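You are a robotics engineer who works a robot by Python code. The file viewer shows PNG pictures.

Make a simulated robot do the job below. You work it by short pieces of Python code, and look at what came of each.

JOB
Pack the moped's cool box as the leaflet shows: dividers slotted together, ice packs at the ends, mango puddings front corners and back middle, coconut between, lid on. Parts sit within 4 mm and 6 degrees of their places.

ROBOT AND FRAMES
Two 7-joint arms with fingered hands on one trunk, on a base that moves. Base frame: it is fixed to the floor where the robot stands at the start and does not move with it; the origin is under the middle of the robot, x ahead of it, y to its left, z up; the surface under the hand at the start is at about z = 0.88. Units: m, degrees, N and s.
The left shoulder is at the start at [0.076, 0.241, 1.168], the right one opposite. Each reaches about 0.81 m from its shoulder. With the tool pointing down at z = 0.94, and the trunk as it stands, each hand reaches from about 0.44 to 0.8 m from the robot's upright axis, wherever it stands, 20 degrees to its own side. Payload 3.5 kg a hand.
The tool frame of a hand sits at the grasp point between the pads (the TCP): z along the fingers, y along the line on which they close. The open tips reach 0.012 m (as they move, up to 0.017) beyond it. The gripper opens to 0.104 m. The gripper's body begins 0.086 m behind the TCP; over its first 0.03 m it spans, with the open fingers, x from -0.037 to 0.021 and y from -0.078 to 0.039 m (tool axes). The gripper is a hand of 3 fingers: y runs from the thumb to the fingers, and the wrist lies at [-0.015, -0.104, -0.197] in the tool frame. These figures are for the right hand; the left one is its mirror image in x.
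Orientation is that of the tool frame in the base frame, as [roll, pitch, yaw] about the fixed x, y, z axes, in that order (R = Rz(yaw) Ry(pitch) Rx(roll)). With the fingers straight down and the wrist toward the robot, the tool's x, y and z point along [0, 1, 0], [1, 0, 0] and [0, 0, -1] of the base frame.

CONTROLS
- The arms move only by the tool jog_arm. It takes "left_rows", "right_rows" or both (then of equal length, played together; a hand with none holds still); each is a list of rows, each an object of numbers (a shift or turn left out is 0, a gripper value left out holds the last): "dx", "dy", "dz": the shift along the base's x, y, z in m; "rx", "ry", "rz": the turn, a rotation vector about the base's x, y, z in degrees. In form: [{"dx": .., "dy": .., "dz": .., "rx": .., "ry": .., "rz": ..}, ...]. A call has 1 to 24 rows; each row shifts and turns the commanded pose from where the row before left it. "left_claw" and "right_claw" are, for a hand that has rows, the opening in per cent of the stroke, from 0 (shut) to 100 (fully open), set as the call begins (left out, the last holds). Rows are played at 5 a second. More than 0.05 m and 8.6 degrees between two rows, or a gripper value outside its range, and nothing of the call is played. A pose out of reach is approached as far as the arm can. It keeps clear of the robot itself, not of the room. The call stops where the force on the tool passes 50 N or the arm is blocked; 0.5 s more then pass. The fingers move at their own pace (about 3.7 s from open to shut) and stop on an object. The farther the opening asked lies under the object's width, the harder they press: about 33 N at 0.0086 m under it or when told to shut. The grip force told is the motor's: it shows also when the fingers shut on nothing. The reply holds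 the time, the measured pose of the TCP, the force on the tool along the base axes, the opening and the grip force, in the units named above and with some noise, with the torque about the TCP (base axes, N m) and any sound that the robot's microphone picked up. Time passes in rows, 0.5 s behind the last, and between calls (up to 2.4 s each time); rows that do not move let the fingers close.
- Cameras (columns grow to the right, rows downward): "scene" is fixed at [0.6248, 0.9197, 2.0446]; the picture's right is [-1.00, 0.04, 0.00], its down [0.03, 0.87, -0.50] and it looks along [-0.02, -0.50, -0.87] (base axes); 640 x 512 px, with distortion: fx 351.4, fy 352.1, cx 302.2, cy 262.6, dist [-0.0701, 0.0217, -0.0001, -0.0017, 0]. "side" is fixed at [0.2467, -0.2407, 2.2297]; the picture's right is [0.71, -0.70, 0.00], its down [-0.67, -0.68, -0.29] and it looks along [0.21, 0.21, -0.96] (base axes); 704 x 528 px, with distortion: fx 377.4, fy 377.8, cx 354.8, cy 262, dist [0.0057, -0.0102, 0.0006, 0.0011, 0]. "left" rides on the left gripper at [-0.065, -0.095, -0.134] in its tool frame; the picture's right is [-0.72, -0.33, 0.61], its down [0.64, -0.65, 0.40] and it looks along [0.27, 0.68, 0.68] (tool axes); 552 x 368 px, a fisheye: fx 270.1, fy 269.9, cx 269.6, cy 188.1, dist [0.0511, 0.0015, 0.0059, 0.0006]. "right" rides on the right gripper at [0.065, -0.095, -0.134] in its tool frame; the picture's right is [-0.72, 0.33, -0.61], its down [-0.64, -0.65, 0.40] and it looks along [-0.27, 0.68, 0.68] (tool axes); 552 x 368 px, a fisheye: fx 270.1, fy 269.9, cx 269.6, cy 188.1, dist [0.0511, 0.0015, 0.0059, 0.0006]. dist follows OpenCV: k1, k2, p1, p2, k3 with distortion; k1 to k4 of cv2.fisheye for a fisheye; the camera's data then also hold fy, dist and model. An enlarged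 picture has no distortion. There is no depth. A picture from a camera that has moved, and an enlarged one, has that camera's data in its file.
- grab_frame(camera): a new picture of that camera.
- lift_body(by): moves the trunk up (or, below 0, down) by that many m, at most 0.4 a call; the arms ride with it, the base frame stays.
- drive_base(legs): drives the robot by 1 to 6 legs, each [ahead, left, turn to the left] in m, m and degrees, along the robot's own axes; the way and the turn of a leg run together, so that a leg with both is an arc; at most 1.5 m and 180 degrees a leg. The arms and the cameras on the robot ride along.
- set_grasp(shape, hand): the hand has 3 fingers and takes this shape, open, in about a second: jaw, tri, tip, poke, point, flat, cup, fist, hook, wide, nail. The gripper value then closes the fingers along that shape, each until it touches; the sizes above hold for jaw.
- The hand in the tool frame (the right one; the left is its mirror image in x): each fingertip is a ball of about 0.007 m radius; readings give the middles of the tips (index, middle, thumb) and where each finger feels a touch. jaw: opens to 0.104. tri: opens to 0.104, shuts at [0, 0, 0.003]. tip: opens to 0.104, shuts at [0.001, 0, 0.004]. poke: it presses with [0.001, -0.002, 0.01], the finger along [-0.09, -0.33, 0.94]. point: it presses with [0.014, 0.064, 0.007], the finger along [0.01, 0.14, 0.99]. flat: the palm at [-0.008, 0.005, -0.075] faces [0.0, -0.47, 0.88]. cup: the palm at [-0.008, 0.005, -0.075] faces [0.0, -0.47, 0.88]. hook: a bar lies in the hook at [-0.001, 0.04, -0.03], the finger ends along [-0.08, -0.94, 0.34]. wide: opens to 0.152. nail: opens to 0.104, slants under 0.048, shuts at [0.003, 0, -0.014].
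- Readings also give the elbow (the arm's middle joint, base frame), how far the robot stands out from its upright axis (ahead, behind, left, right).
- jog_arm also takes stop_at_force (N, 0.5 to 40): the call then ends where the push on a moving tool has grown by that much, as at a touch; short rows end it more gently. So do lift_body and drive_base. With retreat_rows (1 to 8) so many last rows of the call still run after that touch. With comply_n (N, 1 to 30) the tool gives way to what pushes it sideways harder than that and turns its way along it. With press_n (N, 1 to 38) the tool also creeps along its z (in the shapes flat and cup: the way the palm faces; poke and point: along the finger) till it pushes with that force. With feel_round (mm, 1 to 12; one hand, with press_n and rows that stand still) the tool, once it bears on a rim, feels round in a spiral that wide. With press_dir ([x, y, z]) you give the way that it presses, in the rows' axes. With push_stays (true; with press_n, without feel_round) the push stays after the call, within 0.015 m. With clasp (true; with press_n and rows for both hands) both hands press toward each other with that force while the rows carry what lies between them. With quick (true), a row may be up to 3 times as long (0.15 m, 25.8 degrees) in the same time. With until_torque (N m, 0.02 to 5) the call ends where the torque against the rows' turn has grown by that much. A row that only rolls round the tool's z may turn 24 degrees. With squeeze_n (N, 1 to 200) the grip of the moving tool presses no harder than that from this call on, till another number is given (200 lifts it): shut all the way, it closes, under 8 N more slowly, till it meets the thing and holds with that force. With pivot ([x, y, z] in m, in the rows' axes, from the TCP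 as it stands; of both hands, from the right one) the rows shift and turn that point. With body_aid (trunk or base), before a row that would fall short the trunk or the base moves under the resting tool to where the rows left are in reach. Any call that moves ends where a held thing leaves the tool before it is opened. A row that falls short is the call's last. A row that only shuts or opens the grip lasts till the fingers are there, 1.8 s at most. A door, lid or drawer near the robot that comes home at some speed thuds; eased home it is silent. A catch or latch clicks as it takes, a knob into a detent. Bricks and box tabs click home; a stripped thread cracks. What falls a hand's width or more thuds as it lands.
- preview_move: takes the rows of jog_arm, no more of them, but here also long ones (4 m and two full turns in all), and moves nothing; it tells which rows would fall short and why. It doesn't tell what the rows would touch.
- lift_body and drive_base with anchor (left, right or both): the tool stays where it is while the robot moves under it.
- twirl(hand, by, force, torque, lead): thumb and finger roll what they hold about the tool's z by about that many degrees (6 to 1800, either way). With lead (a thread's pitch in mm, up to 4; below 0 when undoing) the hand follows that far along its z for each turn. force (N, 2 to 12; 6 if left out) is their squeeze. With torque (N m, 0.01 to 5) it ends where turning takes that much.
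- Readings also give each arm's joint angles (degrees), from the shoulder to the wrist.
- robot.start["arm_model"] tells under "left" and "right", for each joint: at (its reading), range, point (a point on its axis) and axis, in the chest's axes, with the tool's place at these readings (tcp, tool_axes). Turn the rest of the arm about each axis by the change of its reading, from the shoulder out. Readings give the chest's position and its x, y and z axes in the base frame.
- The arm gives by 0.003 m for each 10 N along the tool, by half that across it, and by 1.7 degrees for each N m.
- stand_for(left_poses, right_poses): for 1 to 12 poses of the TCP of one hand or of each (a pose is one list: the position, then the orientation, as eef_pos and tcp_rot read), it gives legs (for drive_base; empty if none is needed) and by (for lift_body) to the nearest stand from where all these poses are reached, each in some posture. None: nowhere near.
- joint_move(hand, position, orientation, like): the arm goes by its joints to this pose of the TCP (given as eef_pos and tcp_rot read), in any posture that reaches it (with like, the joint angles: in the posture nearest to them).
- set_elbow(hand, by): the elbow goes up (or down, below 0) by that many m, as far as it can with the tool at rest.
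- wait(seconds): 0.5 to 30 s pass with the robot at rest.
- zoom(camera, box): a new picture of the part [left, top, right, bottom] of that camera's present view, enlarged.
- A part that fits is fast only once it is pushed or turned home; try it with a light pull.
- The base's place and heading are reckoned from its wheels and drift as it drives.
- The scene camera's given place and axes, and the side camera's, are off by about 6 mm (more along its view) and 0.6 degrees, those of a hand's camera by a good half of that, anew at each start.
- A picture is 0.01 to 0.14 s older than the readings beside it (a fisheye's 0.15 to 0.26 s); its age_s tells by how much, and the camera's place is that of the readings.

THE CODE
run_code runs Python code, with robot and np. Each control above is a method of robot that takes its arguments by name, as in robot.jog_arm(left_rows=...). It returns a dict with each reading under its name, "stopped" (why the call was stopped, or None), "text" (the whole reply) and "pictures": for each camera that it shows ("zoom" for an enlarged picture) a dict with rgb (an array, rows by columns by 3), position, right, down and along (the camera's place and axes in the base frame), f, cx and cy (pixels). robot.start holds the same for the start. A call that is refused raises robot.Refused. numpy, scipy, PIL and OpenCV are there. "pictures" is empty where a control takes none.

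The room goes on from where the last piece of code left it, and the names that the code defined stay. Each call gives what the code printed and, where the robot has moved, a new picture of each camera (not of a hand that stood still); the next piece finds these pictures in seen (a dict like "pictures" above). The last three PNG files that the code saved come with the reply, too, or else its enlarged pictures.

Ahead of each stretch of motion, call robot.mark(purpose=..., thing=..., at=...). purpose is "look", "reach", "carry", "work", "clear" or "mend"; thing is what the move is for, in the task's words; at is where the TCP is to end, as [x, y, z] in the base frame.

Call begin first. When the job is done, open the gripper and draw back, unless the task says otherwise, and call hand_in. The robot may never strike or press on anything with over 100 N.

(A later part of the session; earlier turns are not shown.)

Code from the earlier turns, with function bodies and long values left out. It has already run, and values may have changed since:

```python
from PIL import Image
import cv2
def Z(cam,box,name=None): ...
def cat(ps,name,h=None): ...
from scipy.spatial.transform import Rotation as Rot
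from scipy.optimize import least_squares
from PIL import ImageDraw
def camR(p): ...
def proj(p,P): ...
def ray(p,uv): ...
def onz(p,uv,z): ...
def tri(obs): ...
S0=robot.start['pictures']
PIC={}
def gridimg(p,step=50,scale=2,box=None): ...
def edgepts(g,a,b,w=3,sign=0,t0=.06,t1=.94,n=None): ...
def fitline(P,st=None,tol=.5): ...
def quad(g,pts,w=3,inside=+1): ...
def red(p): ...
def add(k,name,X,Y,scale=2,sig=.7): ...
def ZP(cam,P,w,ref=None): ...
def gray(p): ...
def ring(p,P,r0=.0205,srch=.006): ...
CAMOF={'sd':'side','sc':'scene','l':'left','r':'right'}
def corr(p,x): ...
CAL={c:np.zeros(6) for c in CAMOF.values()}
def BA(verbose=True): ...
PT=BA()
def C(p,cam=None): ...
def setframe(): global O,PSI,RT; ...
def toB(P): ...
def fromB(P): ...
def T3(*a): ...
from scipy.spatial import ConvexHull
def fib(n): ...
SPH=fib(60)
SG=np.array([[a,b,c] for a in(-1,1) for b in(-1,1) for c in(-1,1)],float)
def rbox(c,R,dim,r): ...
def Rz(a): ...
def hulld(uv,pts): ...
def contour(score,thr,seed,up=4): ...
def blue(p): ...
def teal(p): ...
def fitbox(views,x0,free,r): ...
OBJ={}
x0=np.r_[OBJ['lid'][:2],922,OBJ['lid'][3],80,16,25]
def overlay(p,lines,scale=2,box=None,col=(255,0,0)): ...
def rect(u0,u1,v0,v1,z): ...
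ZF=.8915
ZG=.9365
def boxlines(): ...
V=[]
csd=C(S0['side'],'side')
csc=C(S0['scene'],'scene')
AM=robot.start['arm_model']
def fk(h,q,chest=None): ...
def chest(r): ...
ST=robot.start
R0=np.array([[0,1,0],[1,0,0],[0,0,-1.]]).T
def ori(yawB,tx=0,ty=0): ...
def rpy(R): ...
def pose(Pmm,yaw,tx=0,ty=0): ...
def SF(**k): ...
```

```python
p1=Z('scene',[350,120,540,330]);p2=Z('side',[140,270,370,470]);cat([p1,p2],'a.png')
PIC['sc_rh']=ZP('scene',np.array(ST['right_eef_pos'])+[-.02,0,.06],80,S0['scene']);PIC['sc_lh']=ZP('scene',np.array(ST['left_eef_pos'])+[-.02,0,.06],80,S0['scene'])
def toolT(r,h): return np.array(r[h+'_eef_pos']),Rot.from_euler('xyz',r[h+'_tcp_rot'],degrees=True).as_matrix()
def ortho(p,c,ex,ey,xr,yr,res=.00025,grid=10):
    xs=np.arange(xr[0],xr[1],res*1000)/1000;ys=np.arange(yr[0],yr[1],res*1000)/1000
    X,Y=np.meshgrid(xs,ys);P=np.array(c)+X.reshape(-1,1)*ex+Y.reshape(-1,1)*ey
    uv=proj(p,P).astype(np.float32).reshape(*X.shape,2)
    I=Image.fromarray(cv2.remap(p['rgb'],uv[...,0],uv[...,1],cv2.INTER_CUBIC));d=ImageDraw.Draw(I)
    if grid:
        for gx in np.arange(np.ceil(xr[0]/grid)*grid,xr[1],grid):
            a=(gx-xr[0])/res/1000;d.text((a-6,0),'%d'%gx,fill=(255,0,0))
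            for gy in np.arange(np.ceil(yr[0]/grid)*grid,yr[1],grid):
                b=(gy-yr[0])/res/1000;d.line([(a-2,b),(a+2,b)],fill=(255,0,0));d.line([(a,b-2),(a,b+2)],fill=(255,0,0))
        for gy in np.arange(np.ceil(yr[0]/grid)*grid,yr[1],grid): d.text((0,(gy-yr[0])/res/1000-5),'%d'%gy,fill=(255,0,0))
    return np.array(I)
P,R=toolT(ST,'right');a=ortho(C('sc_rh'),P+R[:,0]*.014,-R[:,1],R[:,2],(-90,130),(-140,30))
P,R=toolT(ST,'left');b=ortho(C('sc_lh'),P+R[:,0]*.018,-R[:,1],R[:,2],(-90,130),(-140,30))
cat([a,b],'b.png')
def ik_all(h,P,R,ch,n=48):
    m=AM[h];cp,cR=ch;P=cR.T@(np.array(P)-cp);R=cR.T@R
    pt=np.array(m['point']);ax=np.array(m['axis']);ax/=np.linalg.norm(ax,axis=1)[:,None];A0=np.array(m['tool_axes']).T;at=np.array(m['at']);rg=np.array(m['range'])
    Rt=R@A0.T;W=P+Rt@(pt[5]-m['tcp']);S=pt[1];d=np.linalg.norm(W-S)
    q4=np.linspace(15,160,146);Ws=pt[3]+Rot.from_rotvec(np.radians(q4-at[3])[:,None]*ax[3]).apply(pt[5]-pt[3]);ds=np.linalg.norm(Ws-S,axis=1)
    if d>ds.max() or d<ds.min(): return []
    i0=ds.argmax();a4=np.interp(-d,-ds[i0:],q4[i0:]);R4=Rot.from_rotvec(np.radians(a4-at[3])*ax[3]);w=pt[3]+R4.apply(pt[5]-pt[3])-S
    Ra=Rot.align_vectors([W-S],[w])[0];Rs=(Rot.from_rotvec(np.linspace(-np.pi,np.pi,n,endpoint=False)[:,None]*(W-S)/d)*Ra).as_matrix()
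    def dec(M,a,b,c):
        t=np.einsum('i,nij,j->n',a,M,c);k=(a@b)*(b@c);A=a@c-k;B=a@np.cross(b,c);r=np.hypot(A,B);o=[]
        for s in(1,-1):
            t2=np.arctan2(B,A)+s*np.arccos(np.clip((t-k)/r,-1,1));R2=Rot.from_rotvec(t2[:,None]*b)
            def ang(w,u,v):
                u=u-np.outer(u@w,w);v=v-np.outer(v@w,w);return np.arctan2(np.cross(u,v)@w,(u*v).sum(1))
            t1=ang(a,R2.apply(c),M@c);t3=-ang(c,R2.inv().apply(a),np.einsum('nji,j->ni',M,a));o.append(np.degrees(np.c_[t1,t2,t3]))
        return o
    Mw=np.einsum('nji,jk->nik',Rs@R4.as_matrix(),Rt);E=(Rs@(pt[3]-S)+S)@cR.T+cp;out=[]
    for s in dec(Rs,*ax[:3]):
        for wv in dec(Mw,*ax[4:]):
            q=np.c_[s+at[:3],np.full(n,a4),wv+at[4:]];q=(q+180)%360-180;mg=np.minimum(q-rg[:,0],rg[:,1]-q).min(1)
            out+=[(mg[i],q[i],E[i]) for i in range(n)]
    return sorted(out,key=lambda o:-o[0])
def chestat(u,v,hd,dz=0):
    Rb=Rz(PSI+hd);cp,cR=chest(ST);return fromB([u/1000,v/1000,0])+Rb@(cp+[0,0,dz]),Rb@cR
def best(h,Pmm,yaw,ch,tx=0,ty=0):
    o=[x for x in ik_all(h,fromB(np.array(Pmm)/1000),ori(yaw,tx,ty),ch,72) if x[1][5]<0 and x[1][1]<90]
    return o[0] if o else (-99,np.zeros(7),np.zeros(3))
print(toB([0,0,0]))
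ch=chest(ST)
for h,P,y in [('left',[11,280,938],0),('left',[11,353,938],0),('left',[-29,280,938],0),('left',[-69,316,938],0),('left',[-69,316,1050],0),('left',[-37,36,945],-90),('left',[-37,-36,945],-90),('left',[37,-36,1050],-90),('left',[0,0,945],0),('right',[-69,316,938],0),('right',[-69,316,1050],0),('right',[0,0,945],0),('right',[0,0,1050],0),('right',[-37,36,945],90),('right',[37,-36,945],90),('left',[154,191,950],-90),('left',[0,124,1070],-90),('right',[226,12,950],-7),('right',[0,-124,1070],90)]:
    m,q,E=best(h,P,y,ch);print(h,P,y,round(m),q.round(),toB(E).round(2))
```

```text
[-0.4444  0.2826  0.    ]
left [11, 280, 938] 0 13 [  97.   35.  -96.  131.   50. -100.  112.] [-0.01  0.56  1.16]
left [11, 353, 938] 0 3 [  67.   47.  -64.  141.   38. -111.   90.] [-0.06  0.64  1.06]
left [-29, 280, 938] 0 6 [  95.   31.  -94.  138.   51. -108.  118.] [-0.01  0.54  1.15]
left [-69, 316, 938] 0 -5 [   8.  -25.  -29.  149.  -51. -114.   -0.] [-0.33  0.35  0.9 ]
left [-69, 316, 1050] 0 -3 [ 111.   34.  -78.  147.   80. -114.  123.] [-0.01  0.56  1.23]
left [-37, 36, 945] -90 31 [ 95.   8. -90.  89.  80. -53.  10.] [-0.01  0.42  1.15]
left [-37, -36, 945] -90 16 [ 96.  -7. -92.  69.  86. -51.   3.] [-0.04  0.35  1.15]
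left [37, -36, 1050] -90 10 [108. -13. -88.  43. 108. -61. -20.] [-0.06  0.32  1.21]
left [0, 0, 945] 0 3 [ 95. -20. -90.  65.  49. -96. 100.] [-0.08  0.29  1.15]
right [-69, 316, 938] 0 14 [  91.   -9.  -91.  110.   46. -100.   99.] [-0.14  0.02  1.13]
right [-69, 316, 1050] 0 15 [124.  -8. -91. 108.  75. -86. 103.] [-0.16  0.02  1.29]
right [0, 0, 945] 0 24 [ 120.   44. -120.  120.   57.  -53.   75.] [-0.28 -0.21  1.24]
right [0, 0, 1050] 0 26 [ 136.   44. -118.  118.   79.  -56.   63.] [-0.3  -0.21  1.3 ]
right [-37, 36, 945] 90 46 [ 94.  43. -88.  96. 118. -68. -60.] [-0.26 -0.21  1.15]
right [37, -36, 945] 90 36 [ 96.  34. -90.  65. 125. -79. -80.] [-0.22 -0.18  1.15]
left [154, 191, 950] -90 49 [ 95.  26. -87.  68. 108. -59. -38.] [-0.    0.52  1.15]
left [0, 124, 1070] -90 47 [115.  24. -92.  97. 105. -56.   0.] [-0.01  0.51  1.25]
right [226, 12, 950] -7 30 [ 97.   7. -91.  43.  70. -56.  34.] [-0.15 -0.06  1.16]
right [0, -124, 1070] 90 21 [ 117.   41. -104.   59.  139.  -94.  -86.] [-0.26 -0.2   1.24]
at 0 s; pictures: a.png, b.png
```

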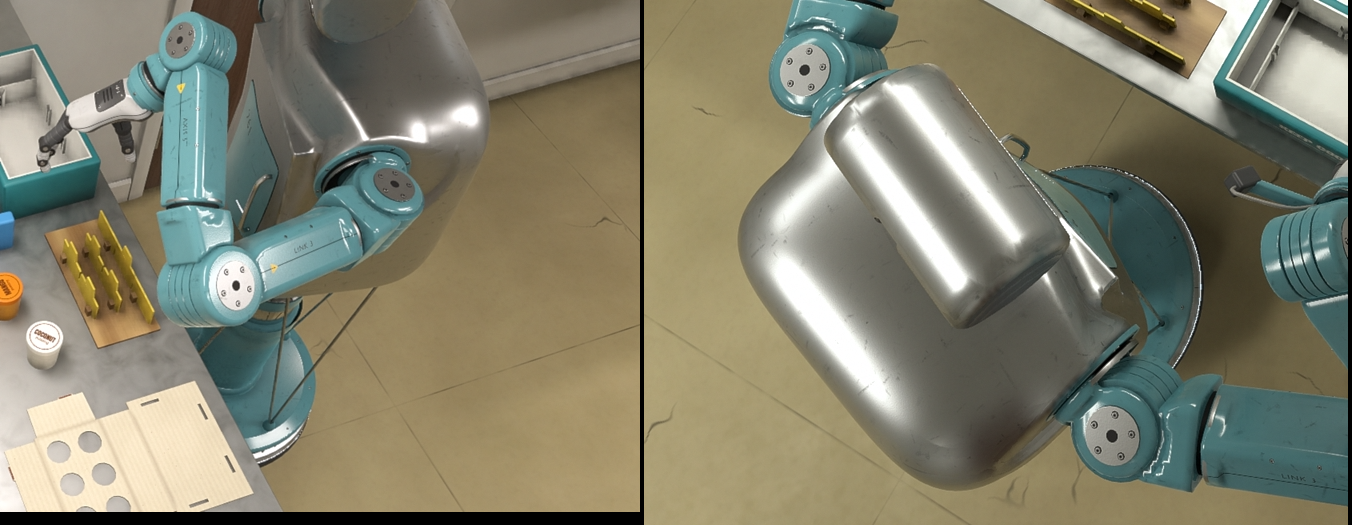

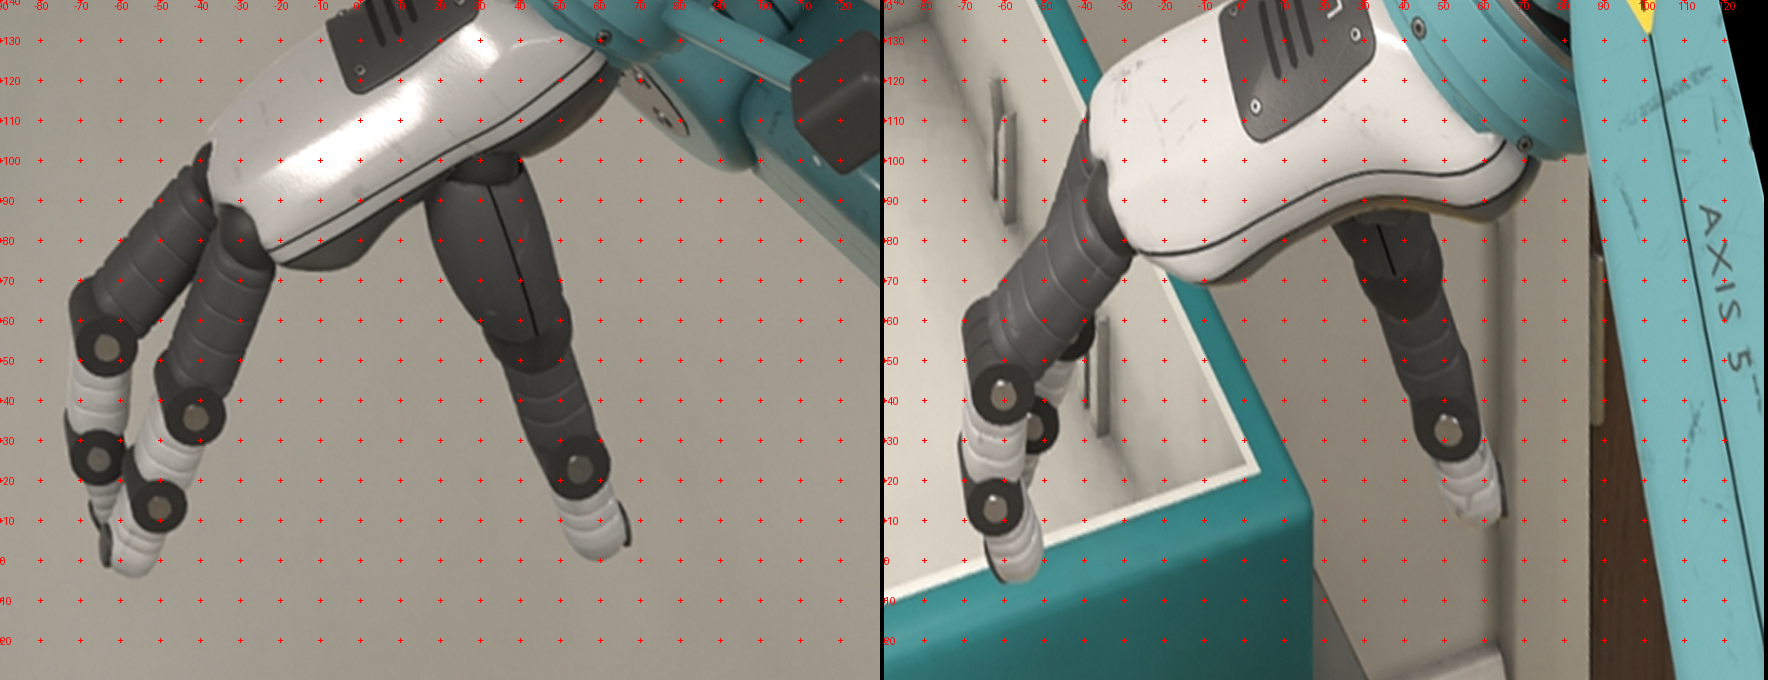

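```python
from scipy.spatial.transform import Slerp
LAST=ST
def W(Pmm,yaw,tx=0,ty=0): return (fromB(np.array(Pmm,float)/1000),ori(yaw,tx,ty))
def path(start,wps,blend=.04,vmax=.045,wmax=8.0,acc=.014,vend=0.004,v0=0.004,n=None):
    Ps=[np.array(start[0],float)]+[np.array(w[0],float) for w in wps];Rs=Rot.from_matrix([start[1]]+[w[1] for w in wps])
    K=len(Ps);sl=Slerp(np.arange(K),Rs);Q=np.c_[Ps,np.arange(K)]
    bl=blend if hasattr(blend,'__len__') else [blend]*(K-2)
    pts=[];cur=Q[0]
    for i in range(1,K):
        if i<K-1:
            l0=np.linalg.norm(Ps[i]-Ps[i-1])+1e-9;l1=np.linalg.norm(Ps[i+1]-Ps[i])+1e-9
            a=Q[i]+(Q[i-1]-Q[i])*min(bl[i-1]/l0,.5 if i>1 else .95);b=Q[i]+(Q[i+1]-Q[i])*min(bl[i-1]/l1,.5 if i<K-2 else .95)
            pts+=list(np.linspace(cur,a,120,endpoint=False));t=np.linspace(0,1,60,endpoint=False)[:,None];pts+=list((1-t)**2*a+2*t*(1-t)*Q[i]+t*t*b);cur=b
        else: pts+=list(np.linspace(cur,Q[i],120))
    pts=np.array(pts);pts[:,3]=np.clip(pts[:,3],0,K-1);RR=sl(pts[:,3])
    ds=np.maximum(np.linalg.norm(np.diff(pts[:,:3],axis=0),axis=1),np.degrees((RR[1:]*RR[:-1].inv()).magnitude())*vmax/wmax)+1e-9
    s=np.r_[0,np.cumsum(ds)];v=np.minimum(vmax,np.minimum(np.sqrt(v0**2+2*acc*s),np.sqrt(vend**2+2*acc*(s[-1]-s))))
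    t=np.r_[0,np.cumsum(ds/((v[1:]+v[:-1])/2))];N=max(int(np.ceil(t[-1])),n or 1)
    tt=np.linspace(0,t[-1],N+1);o=np.array([np.interp(tt,t,pts[:,j]) for j in range(4)]).T
    return o[:,:3],sl(np.clip(o[:,3],0,K-1))
def torows(P,R):
    d=np.diff(P,axis=0);r=(R[1:]*R[:-1].inv()).as_rotvec(degrees=True)
    return [dict(zip(('dx','dy','dz','rx','ry','rz'),map(float,np.r_[a,b]))) for a,b in zip(d,r)]
def pv(h,wps,start=None):
    s=start or toolT(LAST,h);P=np.array([s[0]]+[w[0] for w in wps]);R=Rot.from_matrix([s[1]]+[w[1] for w in wps])
    r=robot.preview_move(**{h+'_rows':torows(P,R)});return r
r=pv('left',[W([11,277,980],0),W([11,277,936],0),W([11,277,1000],0),W([0,230,1060],-20),W([-39,-36.5,1060],-90),W([-39,-36.5,944],-90),W([-39,-36.5,1020],-90),W([-29,277,1020],0),W([-29,277,936],0),W([-29,277,1000],0),W([-29,230,1060],-20),W([-39,36.5,1060],-90),W([-39,36.5,944],-90)])
print(r['text']);print(r.keys())
r=pv('right',[W([0,0,1060],0),W([0,0,944],0)]);print(r['text'])
```

```text
every row is in reach
left fingertips at the last pose, as now bent (base frame): [[0.468, -0.18, 0.941], [0.485, -0.177, 0.94], [0.441, -0.066, 0.942]]
dict_keys(['stopped', 'text', 'every row is in reach', 'left fingertips at the last pose, as now bent (base frame)', 'pictures'])
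every row is in reach
right fingertips at the last pose, as now bent (base frame): [[0.56, -0.125, 0.941], [0.566, -0.141, 0.94], [0.45, -0.164, 0.942]]
at 0 s; pictures: scene, side
```

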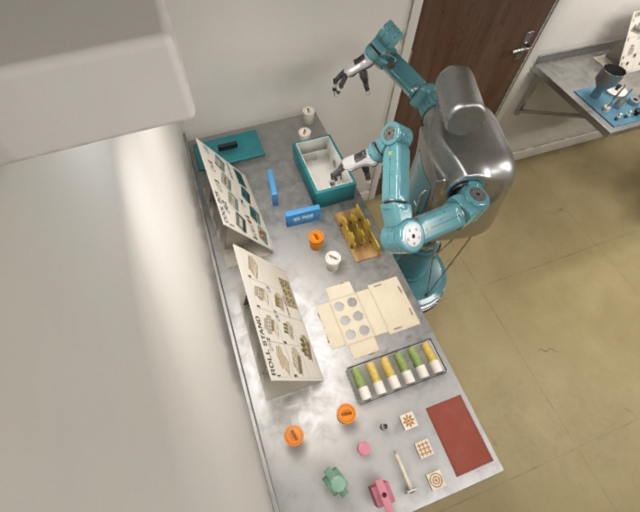

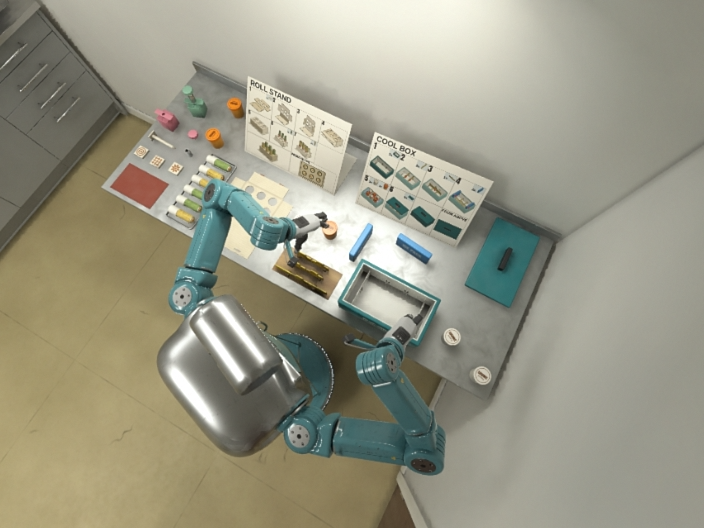

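```python
def brief(r,hs):
    for h in hs:
        P,R=toolT(r,h);e=Rot.from_matrix(RT.T@R@R0.T).as_euler('ZXY',degrees=True)
        print(h,'B',(toB(P)*1000).round(1),'yaw/tilt',e.round(2),'F',(np.array(r[h+'_force'])@RT).round(1),'T',(np.array(r[h+'_wrist_torque'])@RT).round(2),'w',r[h+'_grip_width'],'gf',r[h+'_finger_force'],'q',r[h+'_joint angles'],'elb',(toB(r[h+'_elbow'])*1000).round())
    print('t',r['time_s'],'stopped:',r['stopped'],{k:v for k,v in r.items() if k not in ST})
def go(left=None,right=None,lc=None,rc=None,hold=0,quiet=False,pk={},**kw):
    global LAST
    A={h:w for h,w in(('left',left),('right',right)) if w is not None};args={}
    pa={h:path(toolT(LAST,h),w,**pk) for h,w in A.items() if len(w)}
    N=max([len(p[0])-1 for p in pa.values()],default=0)
    for h,w in A.items():
        args[h+'_rows']=(torows(*path(toolT(LAST,h),w,**{**pk,'n':N})) if len(w) else [dict(dx=0.)]*N)+[dict(dx=0.)]*hold
    assert N+hold<=24,N+hold
    if lc is not None: args['left_claw']=float(lc)
    if rc is not None: args['right_claw']=float(rc)
    r=robot.jog_arm(**args,**kw);LAST=r
    if not quiet: print('rows',N+hold);brief(r,A)
    return r
def mark(purpose,thing,Pmm): robot.mark(purpose=purpose,thing=thing,at=[float(a) for a in fromB(np.array(Pmm,float)/1000)])
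mark('reach','short divider',[11,277,936])
r=go(left=[W([11,277,1030],0),W([11,277,968],0)],lc=23,pk=dict(n=11))
print(r['text'])
```

```text
rows 11
left B [ 10.7 278.2 967.3] yaw/tilt [-0.04  0.1  -0.  ] F [-0.3 -0.  -0.2] T [-0.01  0.   -0.01] w 0.0227 gf 0.0 q [105.9, 33.9, -97.7, 131.7, 57.8, -98.4, 112.9] elb [ -10.  558. 1195.]
t 2.7 stopped: None {"left joints allow a turn about the tool's z of": [260.0, -70.0]}
time_s: 2.7
left_eef_pos: [0.4382, 0.1231, 0.9673]
left_tcp_rot: [180.0, -0.1, 106.2]
left_force: [-0.3, -0.1, -0.2]
left_wrist_torque: [-0.01, 0.0, -0.01]
left_grip_width: 0.0227
left_finger_force: 0.0
left_shape: jaw
left_fingertips: [[-0.0061, 0.0177, 0.0038], [0.0113, 0.0182, 0.0029], [0.0, -0.0204, 0.0025]]
left_joint angles: [105.9, 33.9, -97.7, 131.7, 57.8, -98.4, 112.9]
left_elbow: [0.3397, 0.3856, 1.1948]
right_eef_pos: [0.4058, -0.2408, 1.2328]
right_tcp_rot: [-180.0, 0.0, 90.0]
right_force: [-0.4, -0.7, -0.6]
right_wrist_torque: [0.02, 0.05, -0.01]
right_grip_width: 0.1033
right_finger_force: 0.1
right_shape: jaw
right_fingertips: [[0.0066, 0.0589, 0.0039], [-0.0108, 0.0596, 0.0041], [0.0006, -0.0594, 0.0022]]
right_joint angles: [118.0, 52.7, -52.6, 118.6, 91.1, -115.1, 62.6]
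right_elbow: [0.2591, -0.4665, 1.2526]
left joints allow a turn about the tool's z of: [260.0, -70.0]
trunk travel left (down, up): [-0.265, 0.489]
robot x, y, heading: [0.001, -0.0017, 0.1]
stands out: [0.494, 0.24, 0.447, 0.541]
chest position: [0.0557, 0.0013, 1.1721]
chest axes: [[0.9876, 0.0, -0.1568], [0.0, 1.0, 0.0], [0.1568, 0.0, 0.9876]]
at 3 s; pictures: scene, left, side
```

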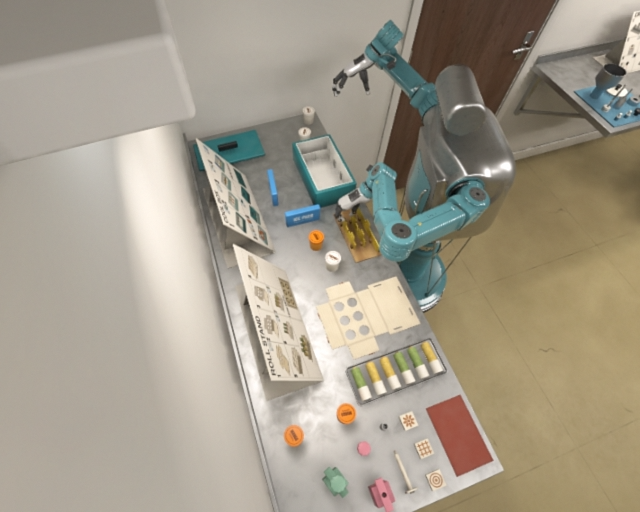

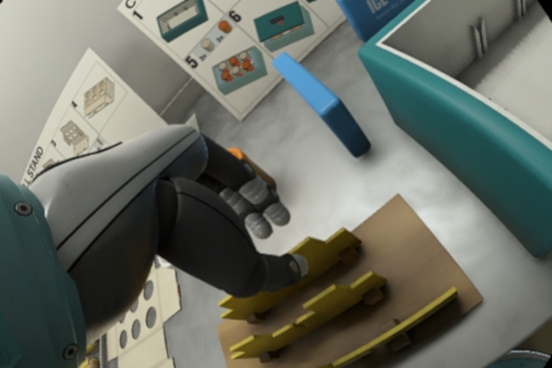

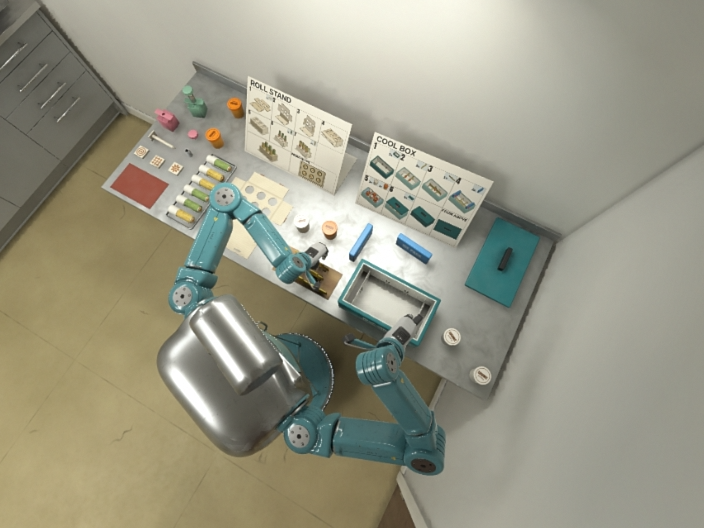

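```python
def tips(r,h):
    P,R=toolT(r,h);return np.array(r[h+'_fingertips'])@R.T+P
def ball(p,c,rad=.007):
    d=c-p['position'];d/=np.linalg.norm(d);a=np.cross(d,[0,.3,1]);a/=np.linalg.norm(a);b=np.cross(d,a);t=np.linspace(0,2*np.pi,33)[:,None]
    return c+rad*(np.cos(t)*a+np.sin(t)*b)
def cross(P,s=.001): return [np.array([P-e*s,P+e*s]) for e in np.eye(3)]
PIC['l_2a']=Z('left',[205,165,405,365]);PIC['l_2b']=Z('left',[330,150,500,330]);PIC['l_2c']=Z('left',[170,0,400,170])
Pt=np.array(LAST['left_eef_pos'])
PIC['sd_2']=ZP('side',Pt,110,csd);PIC['sc_2']=ZP('scene',Pt,100,csc);PIC['r_2']=Z('right',[0,60,90,200])
def ov(k,scale=2,box=None,h='left'):
    p=C(k);L=[ball(p,t) for t in tips(LAST,h)]
    for n,P in PT.items():
        if (P-p['position'])@p['along']>.02: L+=cross(P)
    return overlay(p,L,scale,box)
Image.fromarray(ov('l_2a')).save('a.png')
cat([ov('l_2b',1.75),ov('l_2c',1.75)],'b.png')
cat([ov('sd_2',3,(230,140,500,420)),ov('sc_2',3,(220,130,500,420))],'c.png')
```

```text
at 3 s; pictures: a.png, b.png, c.png
```

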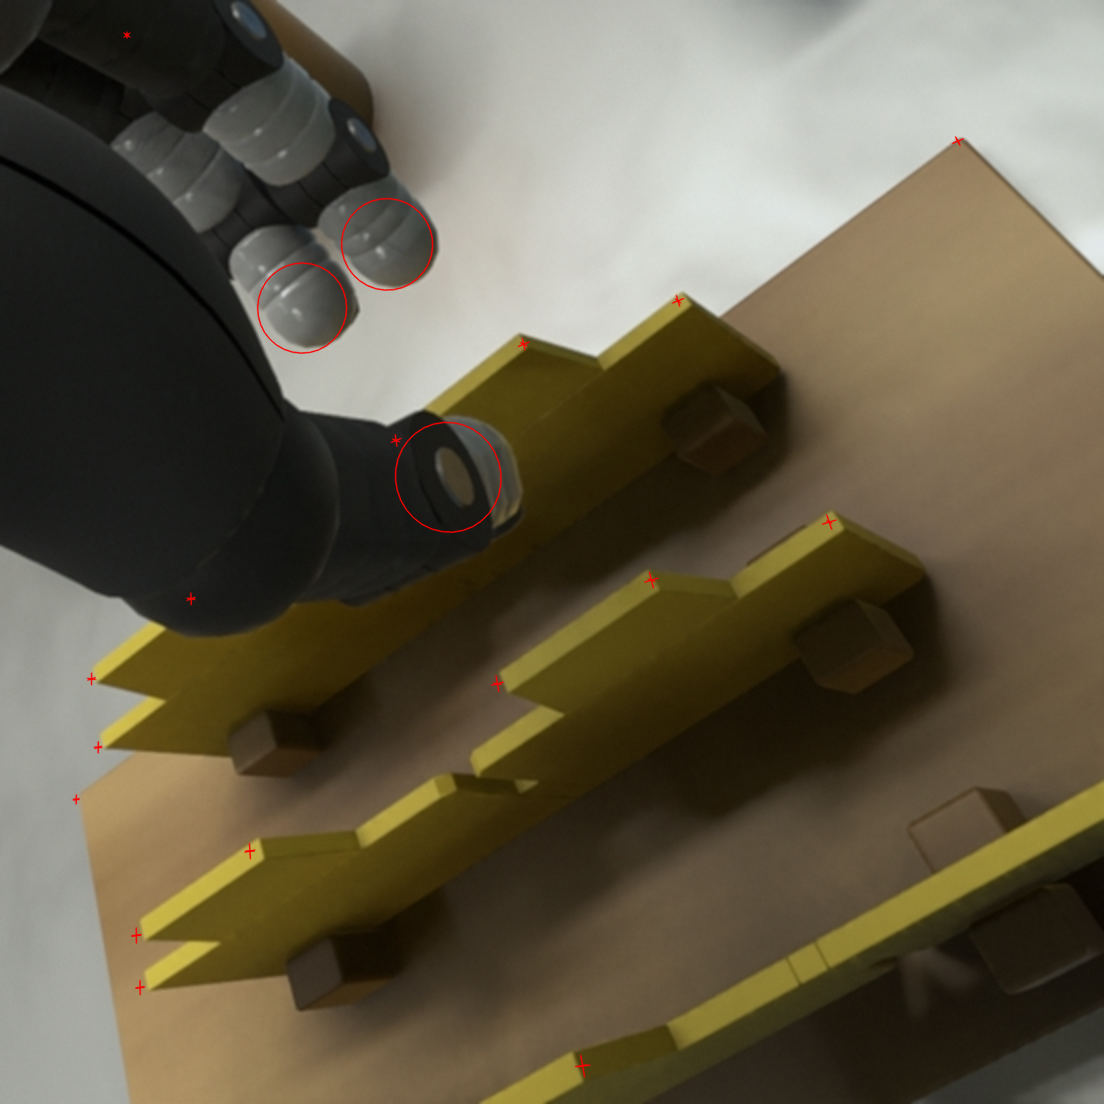

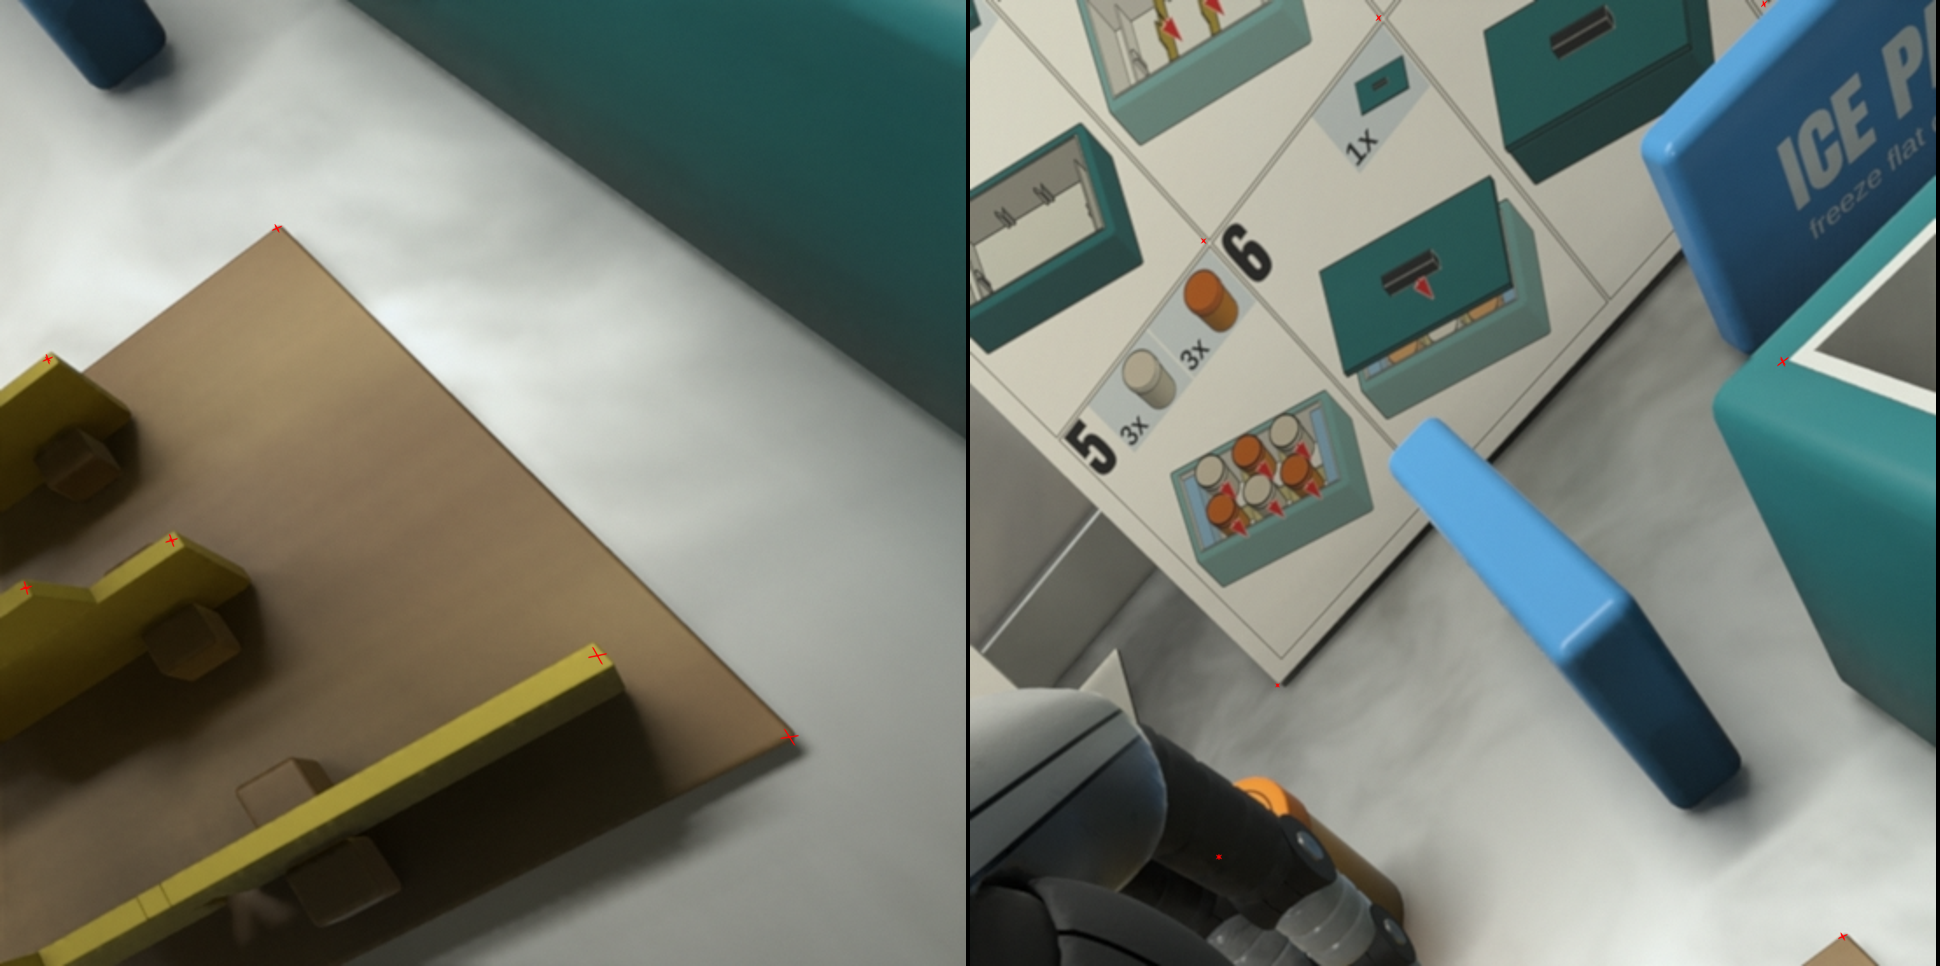

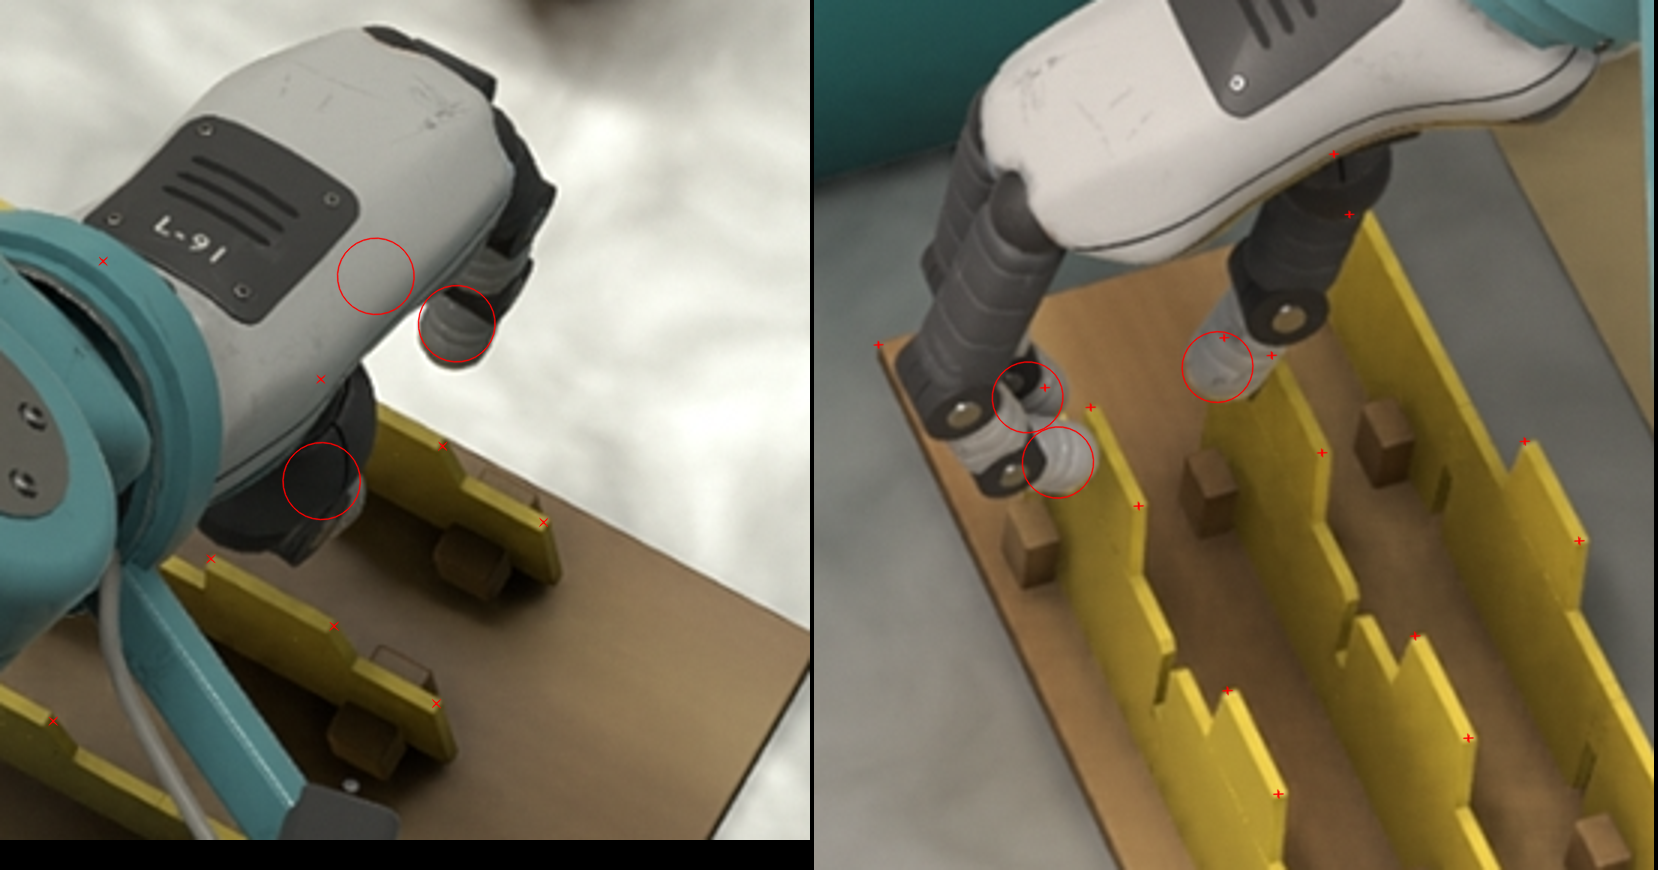

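```python
PIC['l_2d']=Z('left',[300,255,480,368])
U,Vv,ZZ=RT.T
a=ortho(C('l_2a'),fromB([-.0305,.3165,0]),-Vv,-ZZ,(-85,85),(-955,-875),res=.000125)
b=ortho(C('sc_2'),fromB([-.067,.3165,0]),-Vv,-ZZ,(-115,115),(-955,-875),res=.000125*230/170)
w=min(a.shape[1],b.shape[1]);Image.fromarray(np.vstack([a[:,:w],b[:,:w]])).save('a.png')
PIC['sd_c1']=ZP('side',[.497,.29,.946],100,csd)
for k in('sd_c1','sc_c1'):
    c,r_,q=ring(C(k),[.498,.29,.9463],.0226);print(toB(c)*1000,r_,q)
PT['c1']=c
```

```text
[115.406  420.8889 946.3   ] 0.022522580339971704 0.21072094110503742
[115.674  420.8446 946.3   ] 0.02252186007703904 0.2775658743004092
at 3 s; pictures: a.png
```

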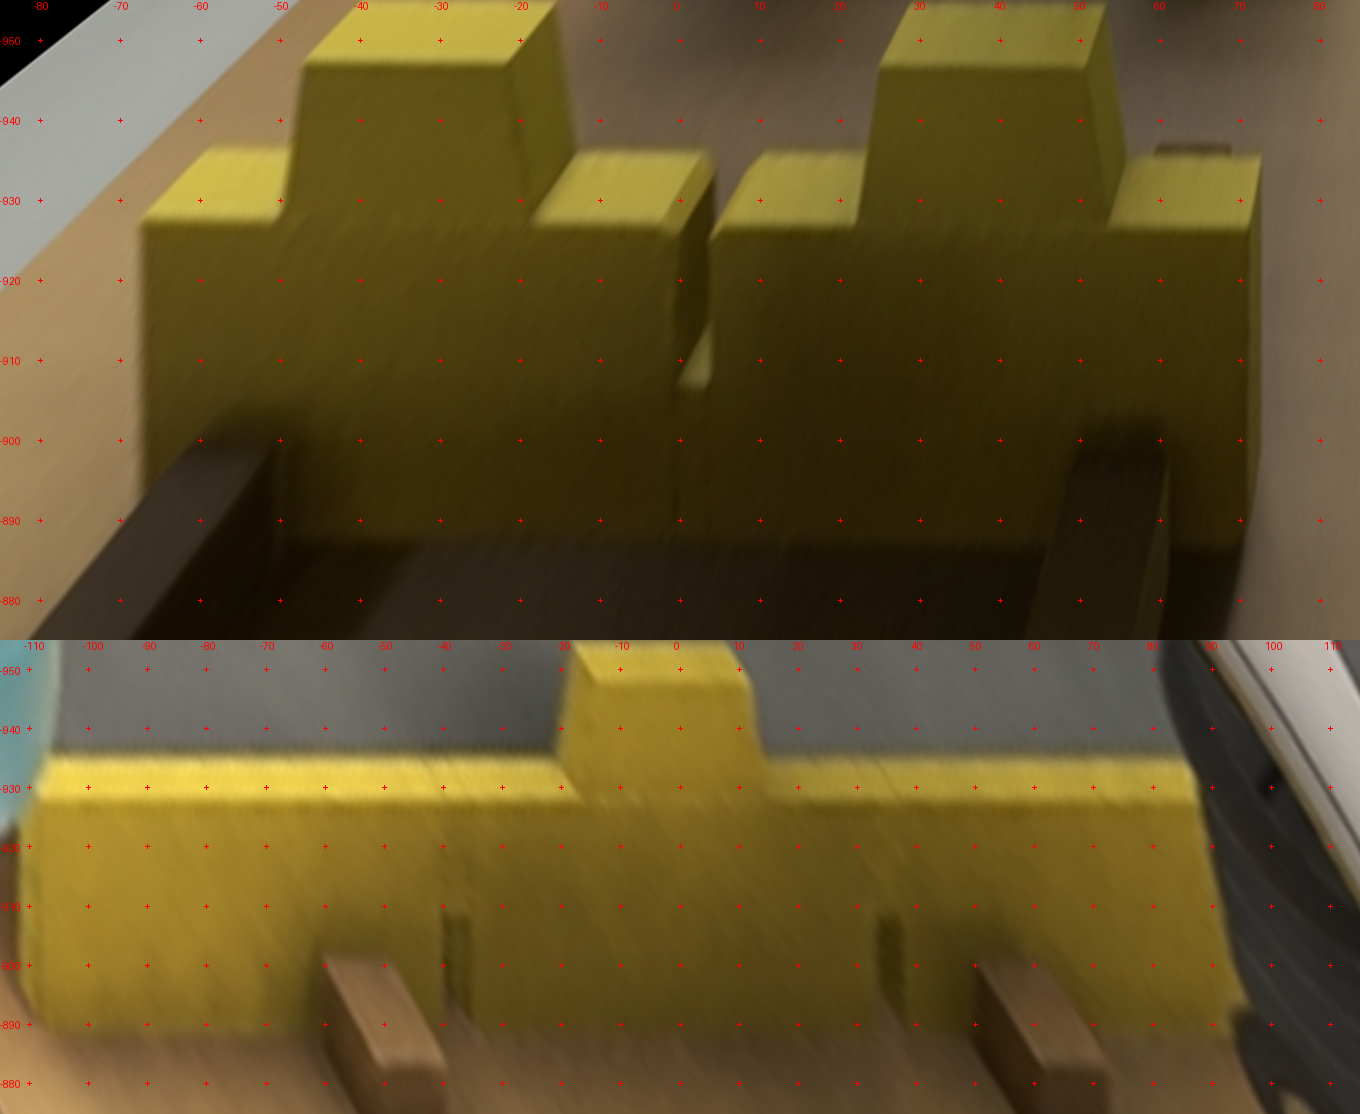

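```python
for n,xy in {'RBR':(962,138),'RBL':(79,798),'S2_R':(684,297),'S2_rR':(523,339),'S1_R':(835,518),'S1_rR':(654,579),'S1_rL':(503,685),'S1_lR':(261,850),'S1_lL':(142,929),'S1_L':(146,981),'S2_lL':(94,676),'S2_L':(103,742)}.items(): add('l_2a',n,*xy,sig=1.3)
for n,xy in {'RBR':(281,226),'RFR':(795,733),'L_R':(603,653)}.items(): add('l_2b',n,*xy,scale=1.75,sig=1.3)
for n,xy in {'lX1':(1210-970,243),'lX2':(1386-970,21),'lBL':(1282-970,685),'rimBL':(1789-970,360)}.items(): add('l_2c',n,*xy,scale=1.75,sig=1.0)
r=go(left=[W([10.8,276.3,936],0)],stop_at_force=6)
r=go(left=[],lc=0,hold=2,squeeze_n=18)
print(r['left_fingertips'])
PIC['l_3a']=Z('left',[180,130,420,368]);Image.fromarray(ov('l_3a')).save('a.png')
```

```text
rows 3
left B [ 11.  275.2 936.5] yaw/tilt [-0.04  0.1  -0.  ] F [ 0.2 -0.9  0. ] T [ 0.01 -0.01  0.  ] w 0.0227 gf 0.0 q [102.0, 33.3, -100.6, 131.0, 52.3, -97.2, 114.3] elb [  -9.  554. 1180.]
t 4.3 stopped: None {"left joints allow a turn about the tool's z of": [260.0, -60.0]}
rows 2
left B [ 11.1 275.1 936.8] yaw/tilt [-0.04  0.1  -0.  ] F [ 1.1 -0.3  0. ] T [ 0.01 -0.02  0.03] w 0.0002 gf 17.8 q [102.0, 33.3, -100.6, 131.0, 52.3, -97.2, 114.4] elb [  -9.  554. 1180.]
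t 5.9 stopped: None {'left_mean force': [0.1, 0.16, 0.2], 'left_touch': [[-0.0033, 0.0004, 0.0045], [0.0118, 0.0011, 0.0031], [0.0012, -0.0018, 0.0018]], 'right_mean force': [-0.01, -0.07, 0.07], "left joints allow a turn about the tool's z of": [260.0, -60.0]}
[[-0.003, 0.0052, 0.0033], [0.0115, 0.0063, 0.004], [0.0006, -0.0071, 0.0022]]
at 6 s; pictures: scene, left, side, a.png
```

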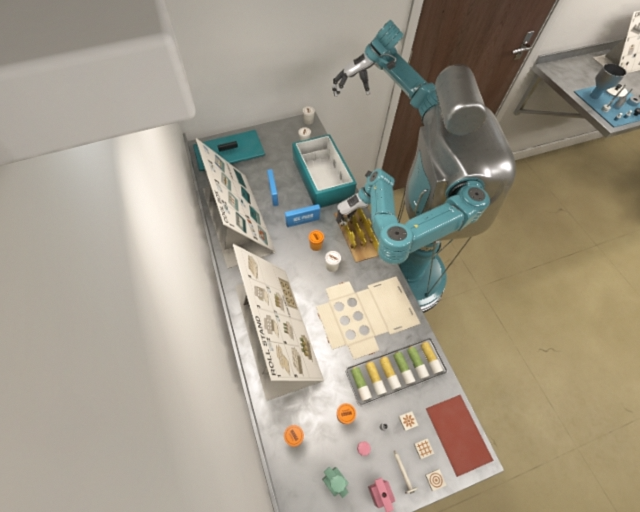

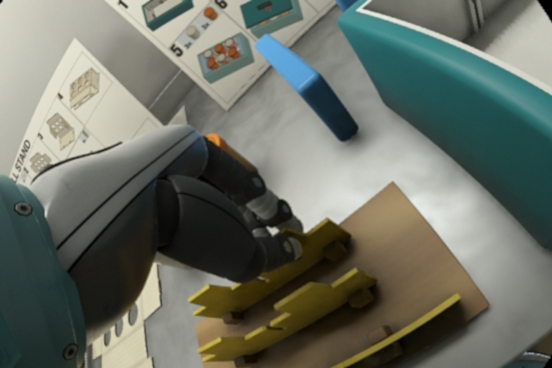

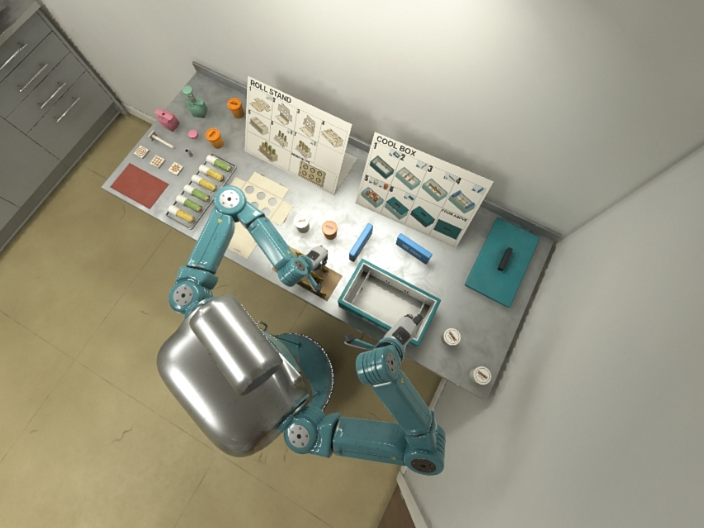

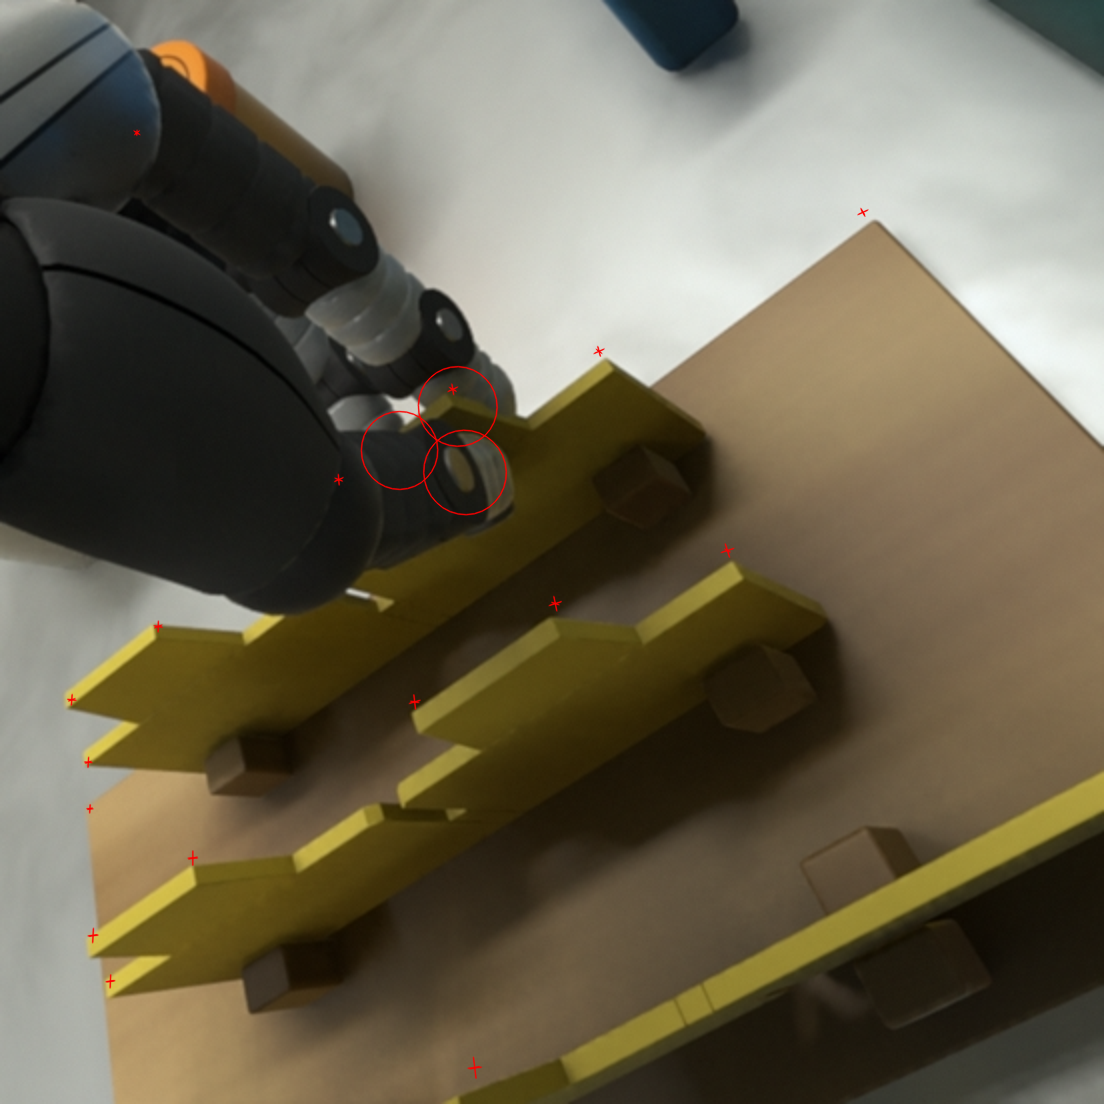

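```python
Pt=np.array(LAST['left_eef_pos'])
PIC['sd_3']=ZP('side',Pt,110,csd);PIC['sc_3']=ZP('scene',Pt,100,csc)
cat([ov('sd_3',2,(100,130,550,525)),ov('sc_3',2.5,(250,130,640,512))],'a.png')
r=robot.grab_frame(camera='left');print(r['text']);print(r['pictures']['left']['position'],PIC['l_3a']['position'])
```

```text
taken
[0.367  0.0323 1.0714] [0.367  0.0324 1.0714]
at 6 s; pictures: a.png
```

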